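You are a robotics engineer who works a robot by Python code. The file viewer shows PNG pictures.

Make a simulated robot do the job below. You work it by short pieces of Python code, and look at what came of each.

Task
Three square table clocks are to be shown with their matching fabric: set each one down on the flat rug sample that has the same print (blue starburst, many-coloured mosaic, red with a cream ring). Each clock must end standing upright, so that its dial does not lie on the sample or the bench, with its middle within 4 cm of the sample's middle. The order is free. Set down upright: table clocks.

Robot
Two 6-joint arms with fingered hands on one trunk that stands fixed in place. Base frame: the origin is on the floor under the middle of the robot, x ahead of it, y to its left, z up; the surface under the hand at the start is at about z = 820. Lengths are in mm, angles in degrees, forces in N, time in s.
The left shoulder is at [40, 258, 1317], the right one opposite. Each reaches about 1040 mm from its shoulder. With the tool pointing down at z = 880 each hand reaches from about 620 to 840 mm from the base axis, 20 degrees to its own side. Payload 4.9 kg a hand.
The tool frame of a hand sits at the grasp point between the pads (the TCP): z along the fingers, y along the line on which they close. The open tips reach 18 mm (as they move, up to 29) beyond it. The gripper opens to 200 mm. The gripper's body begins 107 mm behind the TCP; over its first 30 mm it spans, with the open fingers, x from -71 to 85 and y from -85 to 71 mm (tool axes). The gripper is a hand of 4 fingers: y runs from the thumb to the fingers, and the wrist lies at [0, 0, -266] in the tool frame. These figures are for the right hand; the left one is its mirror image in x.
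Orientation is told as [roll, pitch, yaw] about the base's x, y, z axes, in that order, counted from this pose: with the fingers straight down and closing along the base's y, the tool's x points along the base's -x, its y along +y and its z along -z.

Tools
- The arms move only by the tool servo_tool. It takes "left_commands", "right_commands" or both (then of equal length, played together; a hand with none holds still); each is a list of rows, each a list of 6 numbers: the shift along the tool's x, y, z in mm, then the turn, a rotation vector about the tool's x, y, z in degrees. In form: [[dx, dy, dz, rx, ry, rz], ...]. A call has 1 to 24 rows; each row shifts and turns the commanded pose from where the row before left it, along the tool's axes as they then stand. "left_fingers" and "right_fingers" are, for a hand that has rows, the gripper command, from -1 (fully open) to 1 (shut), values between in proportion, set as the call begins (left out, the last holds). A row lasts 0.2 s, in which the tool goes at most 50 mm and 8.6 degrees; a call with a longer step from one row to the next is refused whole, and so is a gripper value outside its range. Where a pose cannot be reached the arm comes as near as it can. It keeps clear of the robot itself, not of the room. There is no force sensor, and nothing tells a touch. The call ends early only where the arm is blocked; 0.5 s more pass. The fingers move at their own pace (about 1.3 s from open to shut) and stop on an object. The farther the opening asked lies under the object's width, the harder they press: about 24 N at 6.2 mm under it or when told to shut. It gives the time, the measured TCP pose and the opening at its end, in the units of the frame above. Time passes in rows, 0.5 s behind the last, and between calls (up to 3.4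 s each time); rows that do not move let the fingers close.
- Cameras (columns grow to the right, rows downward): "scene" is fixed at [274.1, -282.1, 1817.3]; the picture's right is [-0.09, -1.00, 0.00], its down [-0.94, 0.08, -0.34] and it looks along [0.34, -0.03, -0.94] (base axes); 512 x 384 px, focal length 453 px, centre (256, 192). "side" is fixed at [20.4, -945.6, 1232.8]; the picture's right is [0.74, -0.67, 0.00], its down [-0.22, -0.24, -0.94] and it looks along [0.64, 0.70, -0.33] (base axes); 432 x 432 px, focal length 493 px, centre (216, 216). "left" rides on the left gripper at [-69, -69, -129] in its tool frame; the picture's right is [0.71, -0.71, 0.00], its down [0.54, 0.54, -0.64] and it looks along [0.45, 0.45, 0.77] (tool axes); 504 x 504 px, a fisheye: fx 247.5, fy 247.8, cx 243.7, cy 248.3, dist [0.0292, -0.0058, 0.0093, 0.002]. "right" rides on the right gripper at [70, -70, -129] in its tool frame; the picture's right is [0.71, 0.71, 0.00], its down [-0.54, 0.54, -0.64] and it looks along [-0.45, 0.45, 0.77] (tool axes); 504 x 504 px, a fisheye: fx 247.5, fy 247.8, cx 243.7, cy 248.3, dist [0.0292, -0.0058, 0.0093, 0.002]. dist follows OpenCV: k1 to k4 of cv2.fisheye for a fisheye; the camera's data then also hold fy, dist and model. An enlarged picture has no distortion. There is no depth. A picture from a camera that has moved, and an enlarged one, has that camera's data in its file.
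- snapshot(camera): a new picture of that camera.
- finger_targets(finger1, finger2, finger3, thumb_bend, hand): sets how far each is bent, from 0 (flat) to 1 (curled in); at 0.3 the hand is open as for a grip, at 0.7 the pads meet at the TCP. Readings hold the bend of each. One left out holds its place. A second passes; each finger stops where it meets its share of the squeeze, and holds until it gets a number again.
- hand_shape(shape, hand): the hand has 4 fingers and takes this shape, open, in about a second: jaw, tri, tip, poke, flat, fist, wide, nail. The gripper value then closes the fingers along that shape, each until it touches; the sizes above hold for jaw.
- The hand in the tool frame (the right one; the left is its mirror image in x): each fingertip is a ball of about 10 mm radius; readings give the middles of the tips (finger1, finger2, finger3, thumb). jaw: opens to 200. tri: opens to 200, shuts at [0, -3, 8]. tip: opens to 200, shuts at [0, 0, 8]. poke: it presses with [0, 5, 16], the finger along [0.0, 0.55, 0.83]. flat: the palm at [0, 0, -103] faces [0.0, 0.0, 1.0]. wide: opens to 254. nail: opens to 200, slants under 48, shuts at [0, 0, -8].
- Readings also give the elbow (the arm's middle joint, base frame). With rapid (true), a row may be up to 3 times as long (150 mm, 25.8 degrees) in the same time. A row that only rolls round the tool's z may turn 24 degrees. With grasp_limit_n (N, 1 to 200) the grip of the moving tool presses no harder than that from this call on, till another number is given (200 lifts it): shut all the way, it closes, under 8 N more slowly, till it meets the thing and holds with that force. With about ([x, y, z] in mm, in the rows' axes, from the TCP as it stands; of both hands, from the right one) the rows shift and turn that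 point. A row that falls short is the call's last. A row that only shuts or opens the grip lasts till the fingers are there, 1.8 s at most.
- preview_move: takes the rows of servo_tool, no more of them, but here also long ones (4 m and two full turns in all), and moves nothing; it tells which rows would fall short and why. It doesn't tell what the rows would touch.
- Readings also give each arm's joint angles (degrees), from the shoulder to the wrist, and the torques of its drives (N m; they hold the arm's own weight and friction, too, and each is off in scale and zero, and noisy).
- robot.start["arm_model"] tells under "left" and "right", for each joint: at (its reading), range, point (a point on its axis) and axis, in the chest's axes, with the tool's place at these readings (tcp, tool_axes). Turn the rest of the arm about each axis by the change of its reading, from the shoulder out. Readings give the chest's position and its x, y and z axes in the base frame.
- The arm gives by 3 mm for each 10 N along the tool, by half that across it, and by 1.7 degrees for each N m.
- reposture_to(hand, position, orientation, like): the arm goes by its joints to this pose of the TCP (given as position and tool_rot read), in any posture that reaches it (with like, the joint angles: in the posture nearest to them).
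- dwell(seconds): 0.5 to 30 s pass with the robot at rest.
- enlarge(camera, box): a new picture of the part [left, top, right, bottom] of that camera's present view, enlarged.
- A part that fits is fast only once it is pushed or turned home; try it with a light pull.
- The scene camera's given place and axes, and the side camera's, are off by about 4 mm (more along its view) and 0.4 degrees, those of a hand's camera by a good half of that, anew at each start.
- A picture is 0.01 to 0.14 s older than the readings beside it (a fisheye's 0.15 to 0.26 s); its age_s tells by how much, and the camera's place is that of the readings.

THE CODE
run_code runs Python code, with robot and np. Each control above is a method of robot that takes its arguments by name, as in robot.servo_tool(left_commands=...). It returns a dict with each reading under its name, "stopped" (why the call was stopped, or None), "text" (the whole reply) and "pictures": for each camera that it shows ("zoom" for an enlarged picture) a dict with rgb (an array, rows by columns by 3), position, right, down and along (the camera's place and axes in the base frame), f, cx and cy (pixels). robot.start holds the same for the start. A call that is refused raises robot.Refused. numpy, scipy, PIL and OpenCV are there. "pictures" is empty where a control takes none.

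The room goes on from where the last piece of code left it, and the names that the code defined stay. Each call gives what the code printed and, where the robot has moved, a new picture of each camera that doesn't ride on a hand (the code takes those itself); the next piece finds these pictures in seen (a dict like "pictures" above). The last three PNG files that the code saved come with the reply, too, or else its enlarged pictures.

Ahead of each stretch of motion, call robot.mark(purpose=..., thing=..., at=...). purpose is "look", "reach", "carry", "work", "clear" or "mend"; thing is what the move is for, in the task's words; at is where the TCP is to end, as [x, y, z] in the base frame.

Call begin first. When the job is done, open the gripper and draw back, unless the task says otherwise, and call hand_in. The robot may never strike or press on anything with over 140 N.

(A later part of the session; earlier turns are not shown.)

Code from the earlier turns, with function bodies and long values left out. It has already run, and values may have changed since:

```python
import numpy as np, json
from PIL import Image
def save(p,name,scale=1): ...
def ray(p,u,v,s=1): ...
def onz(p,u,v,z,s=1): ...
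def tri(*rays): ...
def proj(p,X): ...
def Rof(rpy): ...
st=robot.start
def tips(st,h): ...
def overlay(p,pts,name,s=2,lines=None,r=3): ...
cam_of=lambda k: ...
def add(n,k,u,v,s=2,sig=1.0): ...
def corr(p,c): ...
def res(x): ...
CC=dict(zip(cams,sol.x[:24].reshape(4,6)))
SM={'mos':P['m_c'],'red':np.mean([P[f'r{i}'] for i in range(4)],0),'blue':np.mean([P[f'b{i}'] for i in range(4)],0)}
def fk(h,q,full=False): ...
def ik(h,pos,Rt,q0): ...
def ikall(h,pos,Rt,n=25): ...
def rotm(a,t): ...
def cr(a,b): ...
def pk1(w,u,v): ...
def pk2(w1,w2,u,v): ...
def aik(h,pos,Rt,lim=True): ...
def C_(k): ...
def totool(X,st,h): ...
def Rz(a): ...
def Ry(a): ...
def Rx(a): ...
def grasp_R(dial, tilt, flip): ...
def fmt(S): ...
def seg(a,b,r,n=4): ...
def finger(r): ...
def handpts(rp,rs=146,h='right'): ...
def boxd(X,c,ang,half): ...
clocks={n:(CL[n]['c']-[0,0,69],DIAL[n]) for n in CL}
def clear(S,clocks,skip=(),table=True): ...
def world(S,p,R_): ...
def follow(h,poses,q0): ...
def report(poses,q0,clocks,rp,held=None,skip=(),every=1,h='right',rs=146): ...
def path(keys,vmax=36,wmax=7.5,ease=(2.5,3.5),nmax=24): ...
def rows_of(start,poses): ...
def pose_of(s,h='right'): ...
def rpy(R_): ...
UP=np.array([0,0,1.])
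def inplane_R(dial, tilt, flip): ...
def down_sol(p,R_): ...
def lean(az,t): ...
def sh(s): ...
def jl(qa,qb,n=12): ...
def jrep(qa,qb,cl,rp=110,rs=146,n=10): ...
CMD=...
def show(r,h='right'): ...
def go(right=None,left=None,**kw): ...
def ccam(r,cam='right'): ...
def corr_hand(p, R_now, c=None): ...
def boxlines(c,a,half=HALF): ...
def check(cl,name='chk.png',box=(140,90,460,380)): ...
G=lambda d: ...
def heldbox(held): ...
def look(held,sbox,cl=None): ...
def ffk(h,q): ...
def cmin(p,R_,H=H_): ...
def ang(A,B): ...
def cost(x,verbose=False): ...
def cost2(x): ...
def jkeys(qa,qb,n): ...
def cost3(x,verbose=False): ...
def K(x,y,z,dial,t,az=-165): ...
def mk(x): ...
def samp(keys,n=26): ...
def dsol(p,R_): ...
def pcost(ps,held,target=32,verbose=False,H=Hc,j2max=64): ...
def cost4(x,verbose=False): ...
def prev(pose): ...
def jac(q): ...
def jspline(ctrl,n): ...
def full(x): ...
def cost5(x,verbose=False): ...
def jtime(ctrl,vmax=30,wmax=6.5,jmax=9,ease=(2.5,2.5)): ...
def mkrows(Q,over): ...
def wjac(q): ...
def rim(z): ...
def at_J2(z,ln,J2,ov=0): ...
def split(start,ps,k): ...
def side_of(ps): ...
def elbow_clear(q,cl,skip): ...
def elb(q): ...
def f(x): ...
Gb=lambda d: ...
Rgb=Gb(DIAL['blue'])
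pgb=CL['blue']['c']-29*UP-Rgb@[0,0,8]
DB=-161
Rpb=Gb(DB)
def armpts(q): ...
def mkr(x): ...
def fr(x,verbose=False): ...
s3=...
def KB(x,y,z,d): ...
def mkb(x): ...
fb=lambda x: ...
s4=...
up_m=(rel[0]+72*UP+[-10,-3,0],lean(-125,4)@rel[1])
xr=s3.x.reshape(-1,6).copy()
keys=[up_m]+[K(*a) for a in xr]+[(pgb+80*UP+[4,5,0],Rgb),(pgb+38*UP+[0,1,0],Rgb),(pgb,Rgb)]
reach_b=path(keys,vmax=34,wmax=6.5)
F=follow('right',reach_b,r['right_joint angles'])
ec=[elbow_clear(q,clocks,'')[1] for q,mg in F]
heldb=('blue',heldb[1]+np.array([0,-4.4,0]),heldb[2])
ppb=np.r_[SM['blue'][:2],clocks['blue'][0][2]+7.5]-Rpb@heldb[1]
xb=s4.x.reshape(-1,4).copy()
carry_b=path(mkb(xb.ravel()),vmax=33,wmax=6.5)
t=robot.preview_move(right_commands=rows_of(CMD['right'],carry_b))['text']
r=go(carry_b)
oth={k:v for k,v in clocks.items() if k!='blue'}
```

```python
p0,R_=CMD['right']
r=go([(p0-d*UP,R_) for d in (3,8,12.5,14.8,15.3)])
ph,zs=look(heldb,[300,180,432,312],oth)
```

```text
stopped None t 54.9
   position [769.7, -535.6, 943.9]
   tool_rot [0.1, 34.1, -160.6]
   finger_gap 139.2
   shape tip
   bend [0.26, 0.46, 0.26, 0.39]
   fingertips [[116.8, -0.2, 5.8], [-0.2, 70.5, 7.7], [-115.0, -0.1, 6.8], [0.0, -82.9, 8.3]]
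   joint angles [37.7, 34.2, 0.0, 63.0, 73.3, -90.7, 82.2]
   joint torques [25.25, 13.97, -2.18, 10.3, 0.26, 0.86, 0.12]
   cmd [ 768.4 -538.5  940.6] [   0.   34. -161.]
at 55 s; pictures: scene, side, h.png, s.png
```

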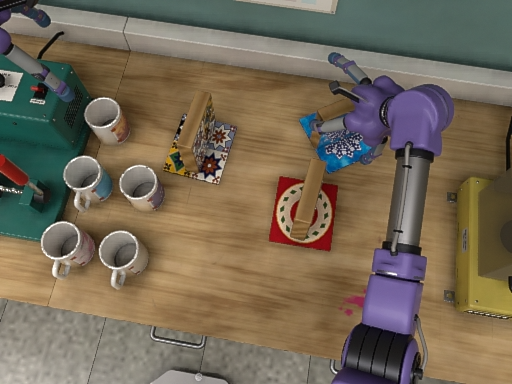

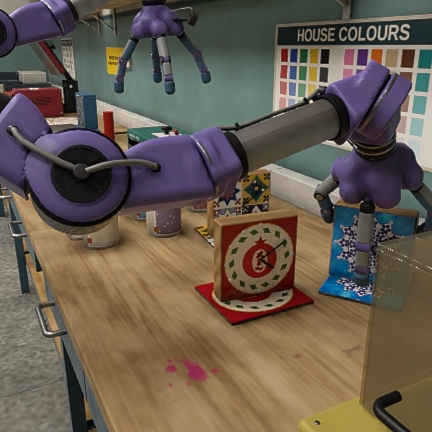

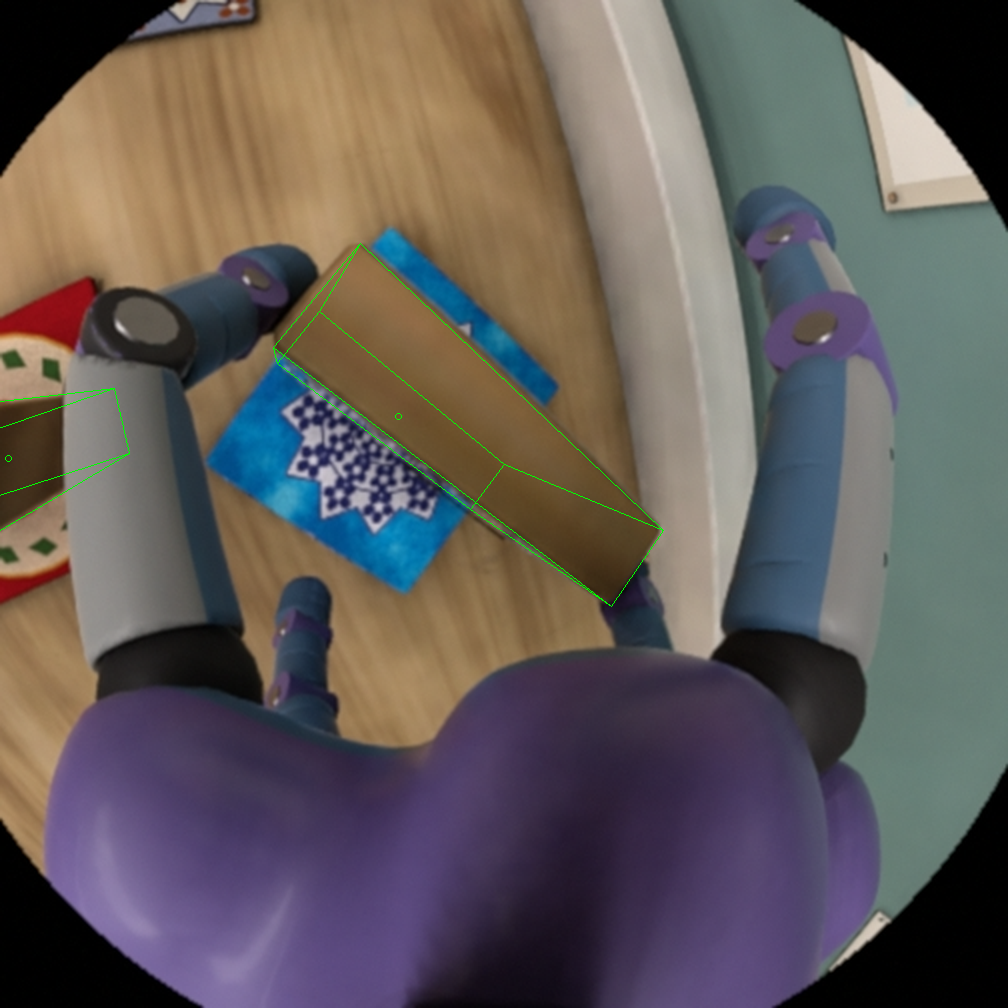

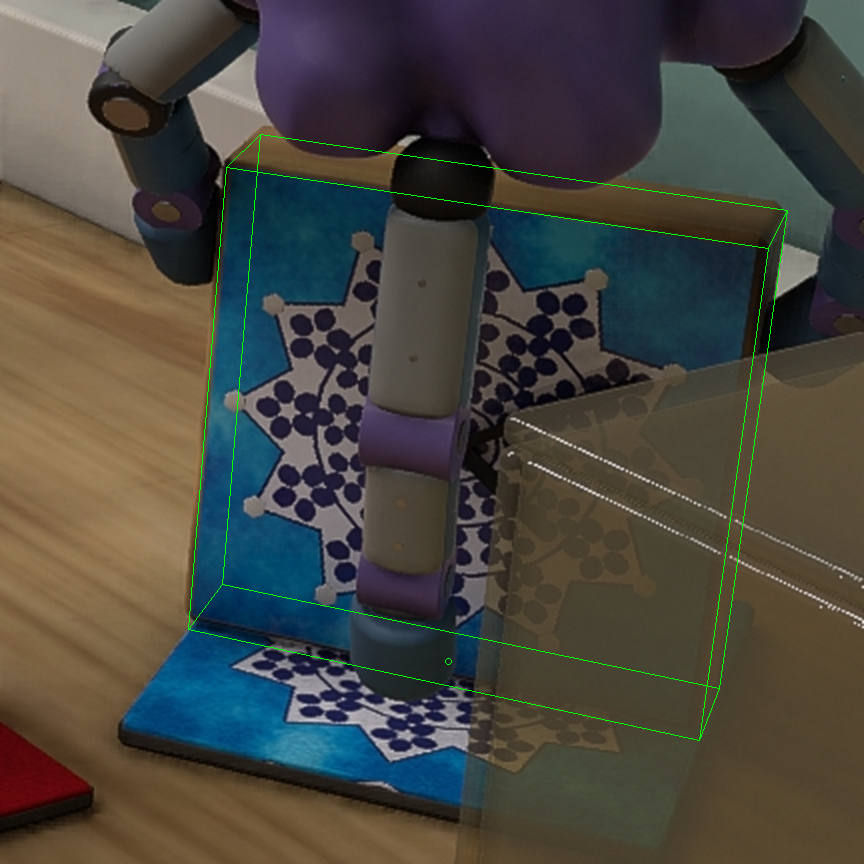

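```python
p,R_=CMD['right'];c=p+R_@heldb[1]+[1,2.5,0];clocks['blue']=(np.r_[c[:2],825+69],DB)
endp=(p+[-70,-38,175],R_)
away=path([(p,R_),(p+[-8,-3,55],R_),(p+[-35,-18,125],R_),endp],vmax=32,ease=(2.5,2.5))
report(away,r['right_joint angles'],clocks,110,rs=146)
t=robot.preview_move(right_commands=rows_of(CMD['right'],away))['text'];assert t.startswith('every'),t
assert min(cmin(*q,H=handpts(110,146)) for q in away)>12
robot.mark(purpose='clear',thing='blue table clock',at=endp[0].round().tolist())
r=go([CMD['right']]+away,right_fingers=-1.0)
ph,zs=look(None,[170,130,432,360],clocks)
check(clocks,box=(140,50,400,270))
```

```text
0 [ 767 -539  946] q[ 37  35  64  74 -91  83] m58 hand blue:14 bench:45
 1 [ 764 -540  964] q[ 38  36  66  75 -93  85] m59 hand blue:19 wall:51
 2 [ 757 -544  992] q[ 38  37  69  78 -97  88] m60 hand blue:26 wall:57
 3 [ 748 -549 1019] q[  38   40   71   81 -100   92] m63 hand blue:46 wall:65
 4 [ 737 -555 1046] q[  38   42   74   85 -103   95] m61 hand blue:72 wall:74
 5 [ 724 -562 1072] q[  38   45   76   88 -106   97] m58 hand wall:84 blue:99
 6 [ 711 -570 1097] q[  38   48   78   92 -109  100] m55 hand wall:95 red:120
 7 [ 702 -575 1111] q[  38   49   79   95 -110  101] m54 hand wall:103 red:132
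 8 [ 698 -577 1116] q[  38   50   80   96 -110  102] m54 hand wall:105 red:136
stopped None t 58.3
   position [697.4, -574.1, 1116.8]
   tool_rot [0.1, 34.1, -160.7]
   finger_gap 199.5
   shape tip
   bend [0.0, 0.3, 0.0, 0.3]
   fingertips [[146.2, 0.1, -12.7], [-0.2, 109.5, 7.9], [-145.9, 0.4, -12.9], [-0.4, -110.0, 7.1]]
   joint angles [38.2, 50.1, 0.0, 79.9, 96.0, -110.2, 101.6]
   joint torques [21.89, 16.36, -1.62, 7.68, 0.22, 0.64, 0.15]
   cmd [ 698.4 -576.5 1115.6] [   0.   34. -161.]
at 58 s; pictures: scene, side, h.png, s.png, chk.png
```

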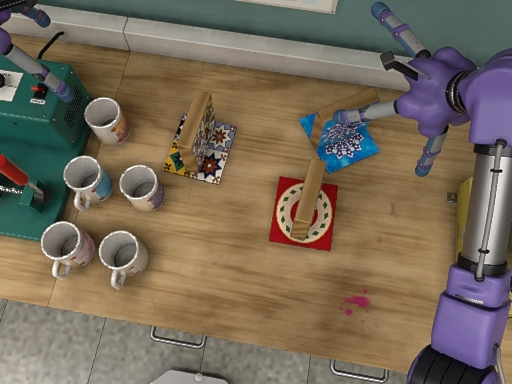

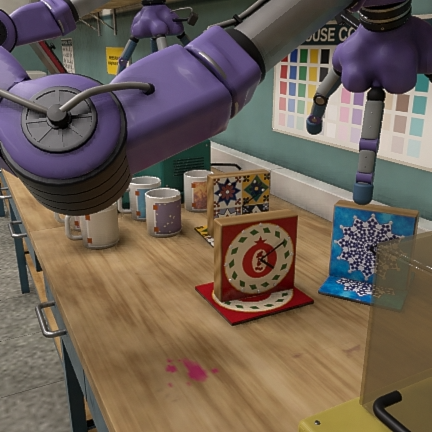

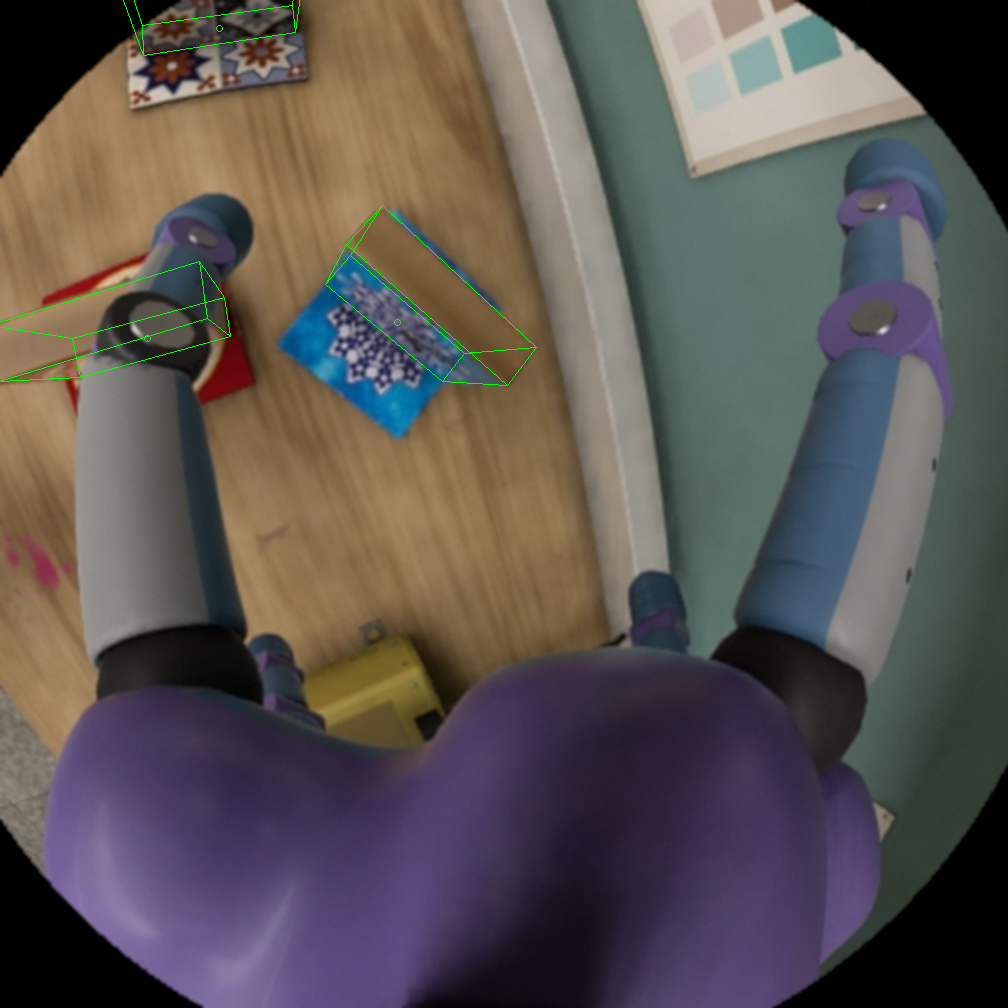

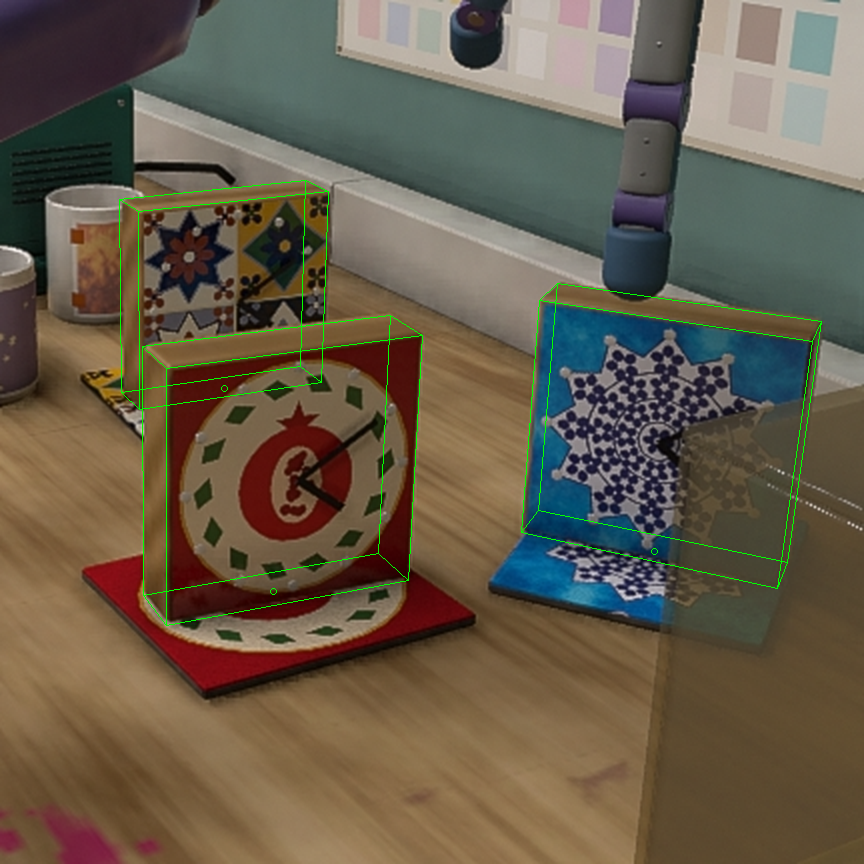

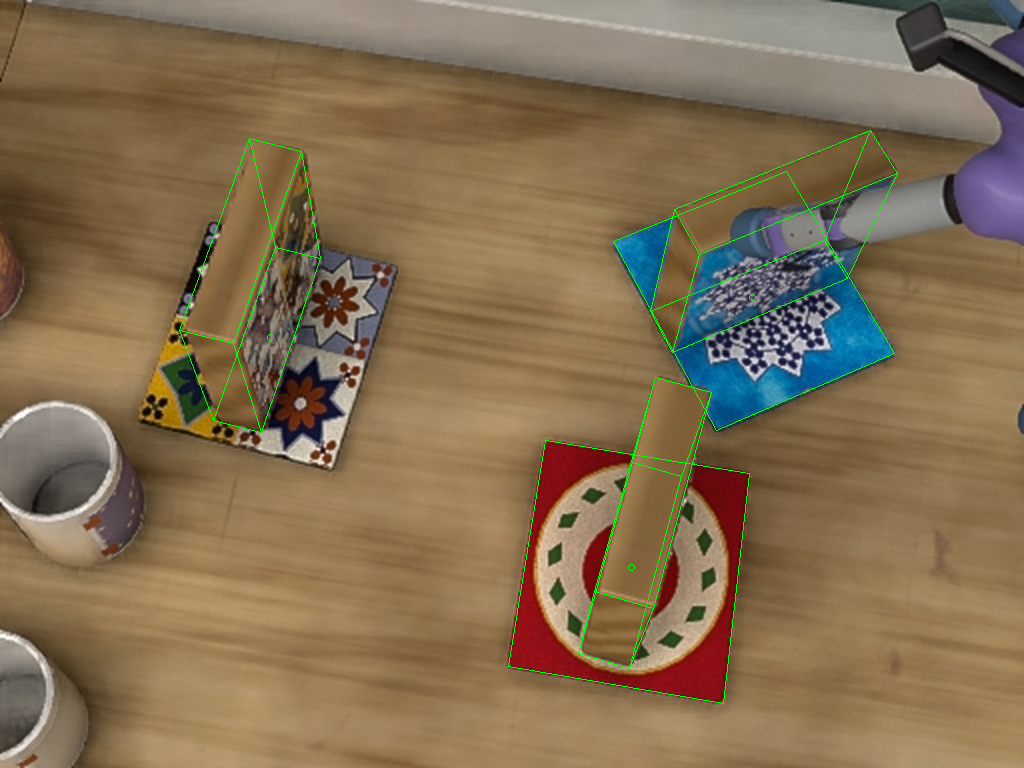

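```python
pz=corr(robot.enlarge(camera='scene',box=[140,50,400,270])['pictures']['zoom'],CC['scene'])
tops={'mos':[(250,139),(303,150),(236,344),(182,330)],'red':[(656,378),(711,392),(654,605),(595,590)],'blue':[(675,210),(870,130),(897,173),(699,252)]}
for n,L in tops.items():
    c=np.mean([onz(pz,u,v,963,2) for u,v in L],0);print(n,c,'offset mm',round(float(np.linalg.norm((c-SM[n])[:2])),1))
a=st['pictures']['scene']['rgb'];b=robot.snapshot(camera='scene')['pictures']['scene']['rgb']
Image.fromarray(((a.astype(int)+b)//2).astype(np.uint8)).resize((1024,768),Image.LANCZOS).save('blend.png')
```

```text
mos [ 769.9 -192.2  963. ] offset mm 0.4
red [ 584.3 -421.2  963. ] offset mm 3.5
blue [ 772.1 -528.5  963. ] offset mm 3.0
at 58 s; pictures: blend.png
```

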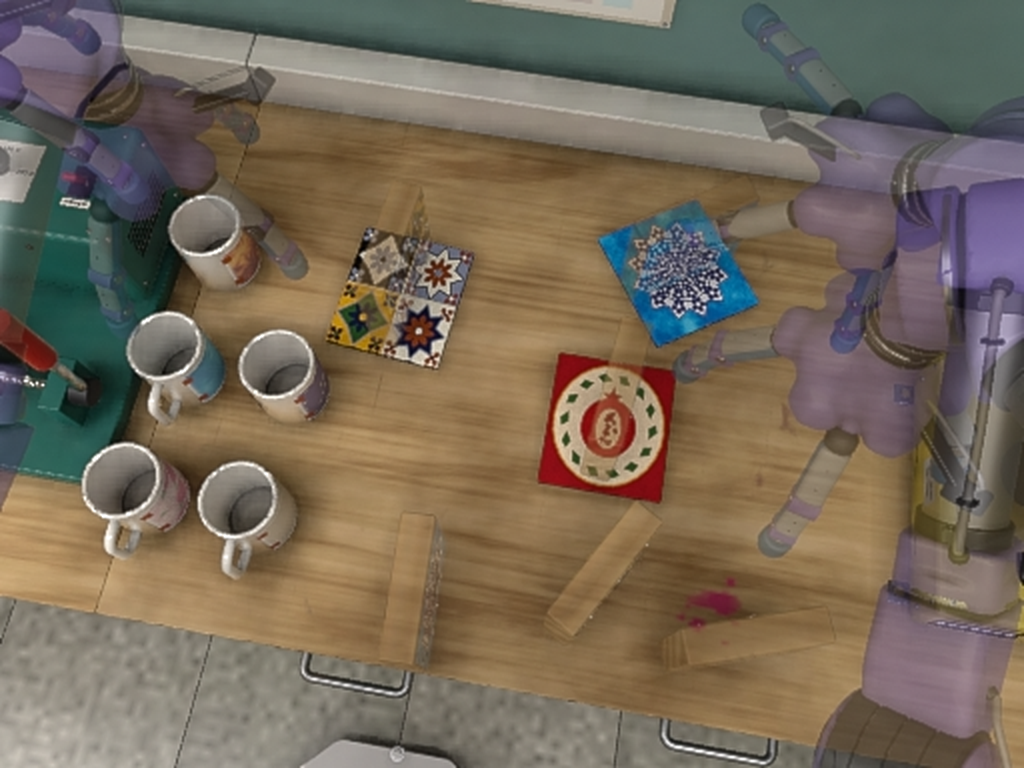

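Request:
hand_in()

```text
Handed in.
```

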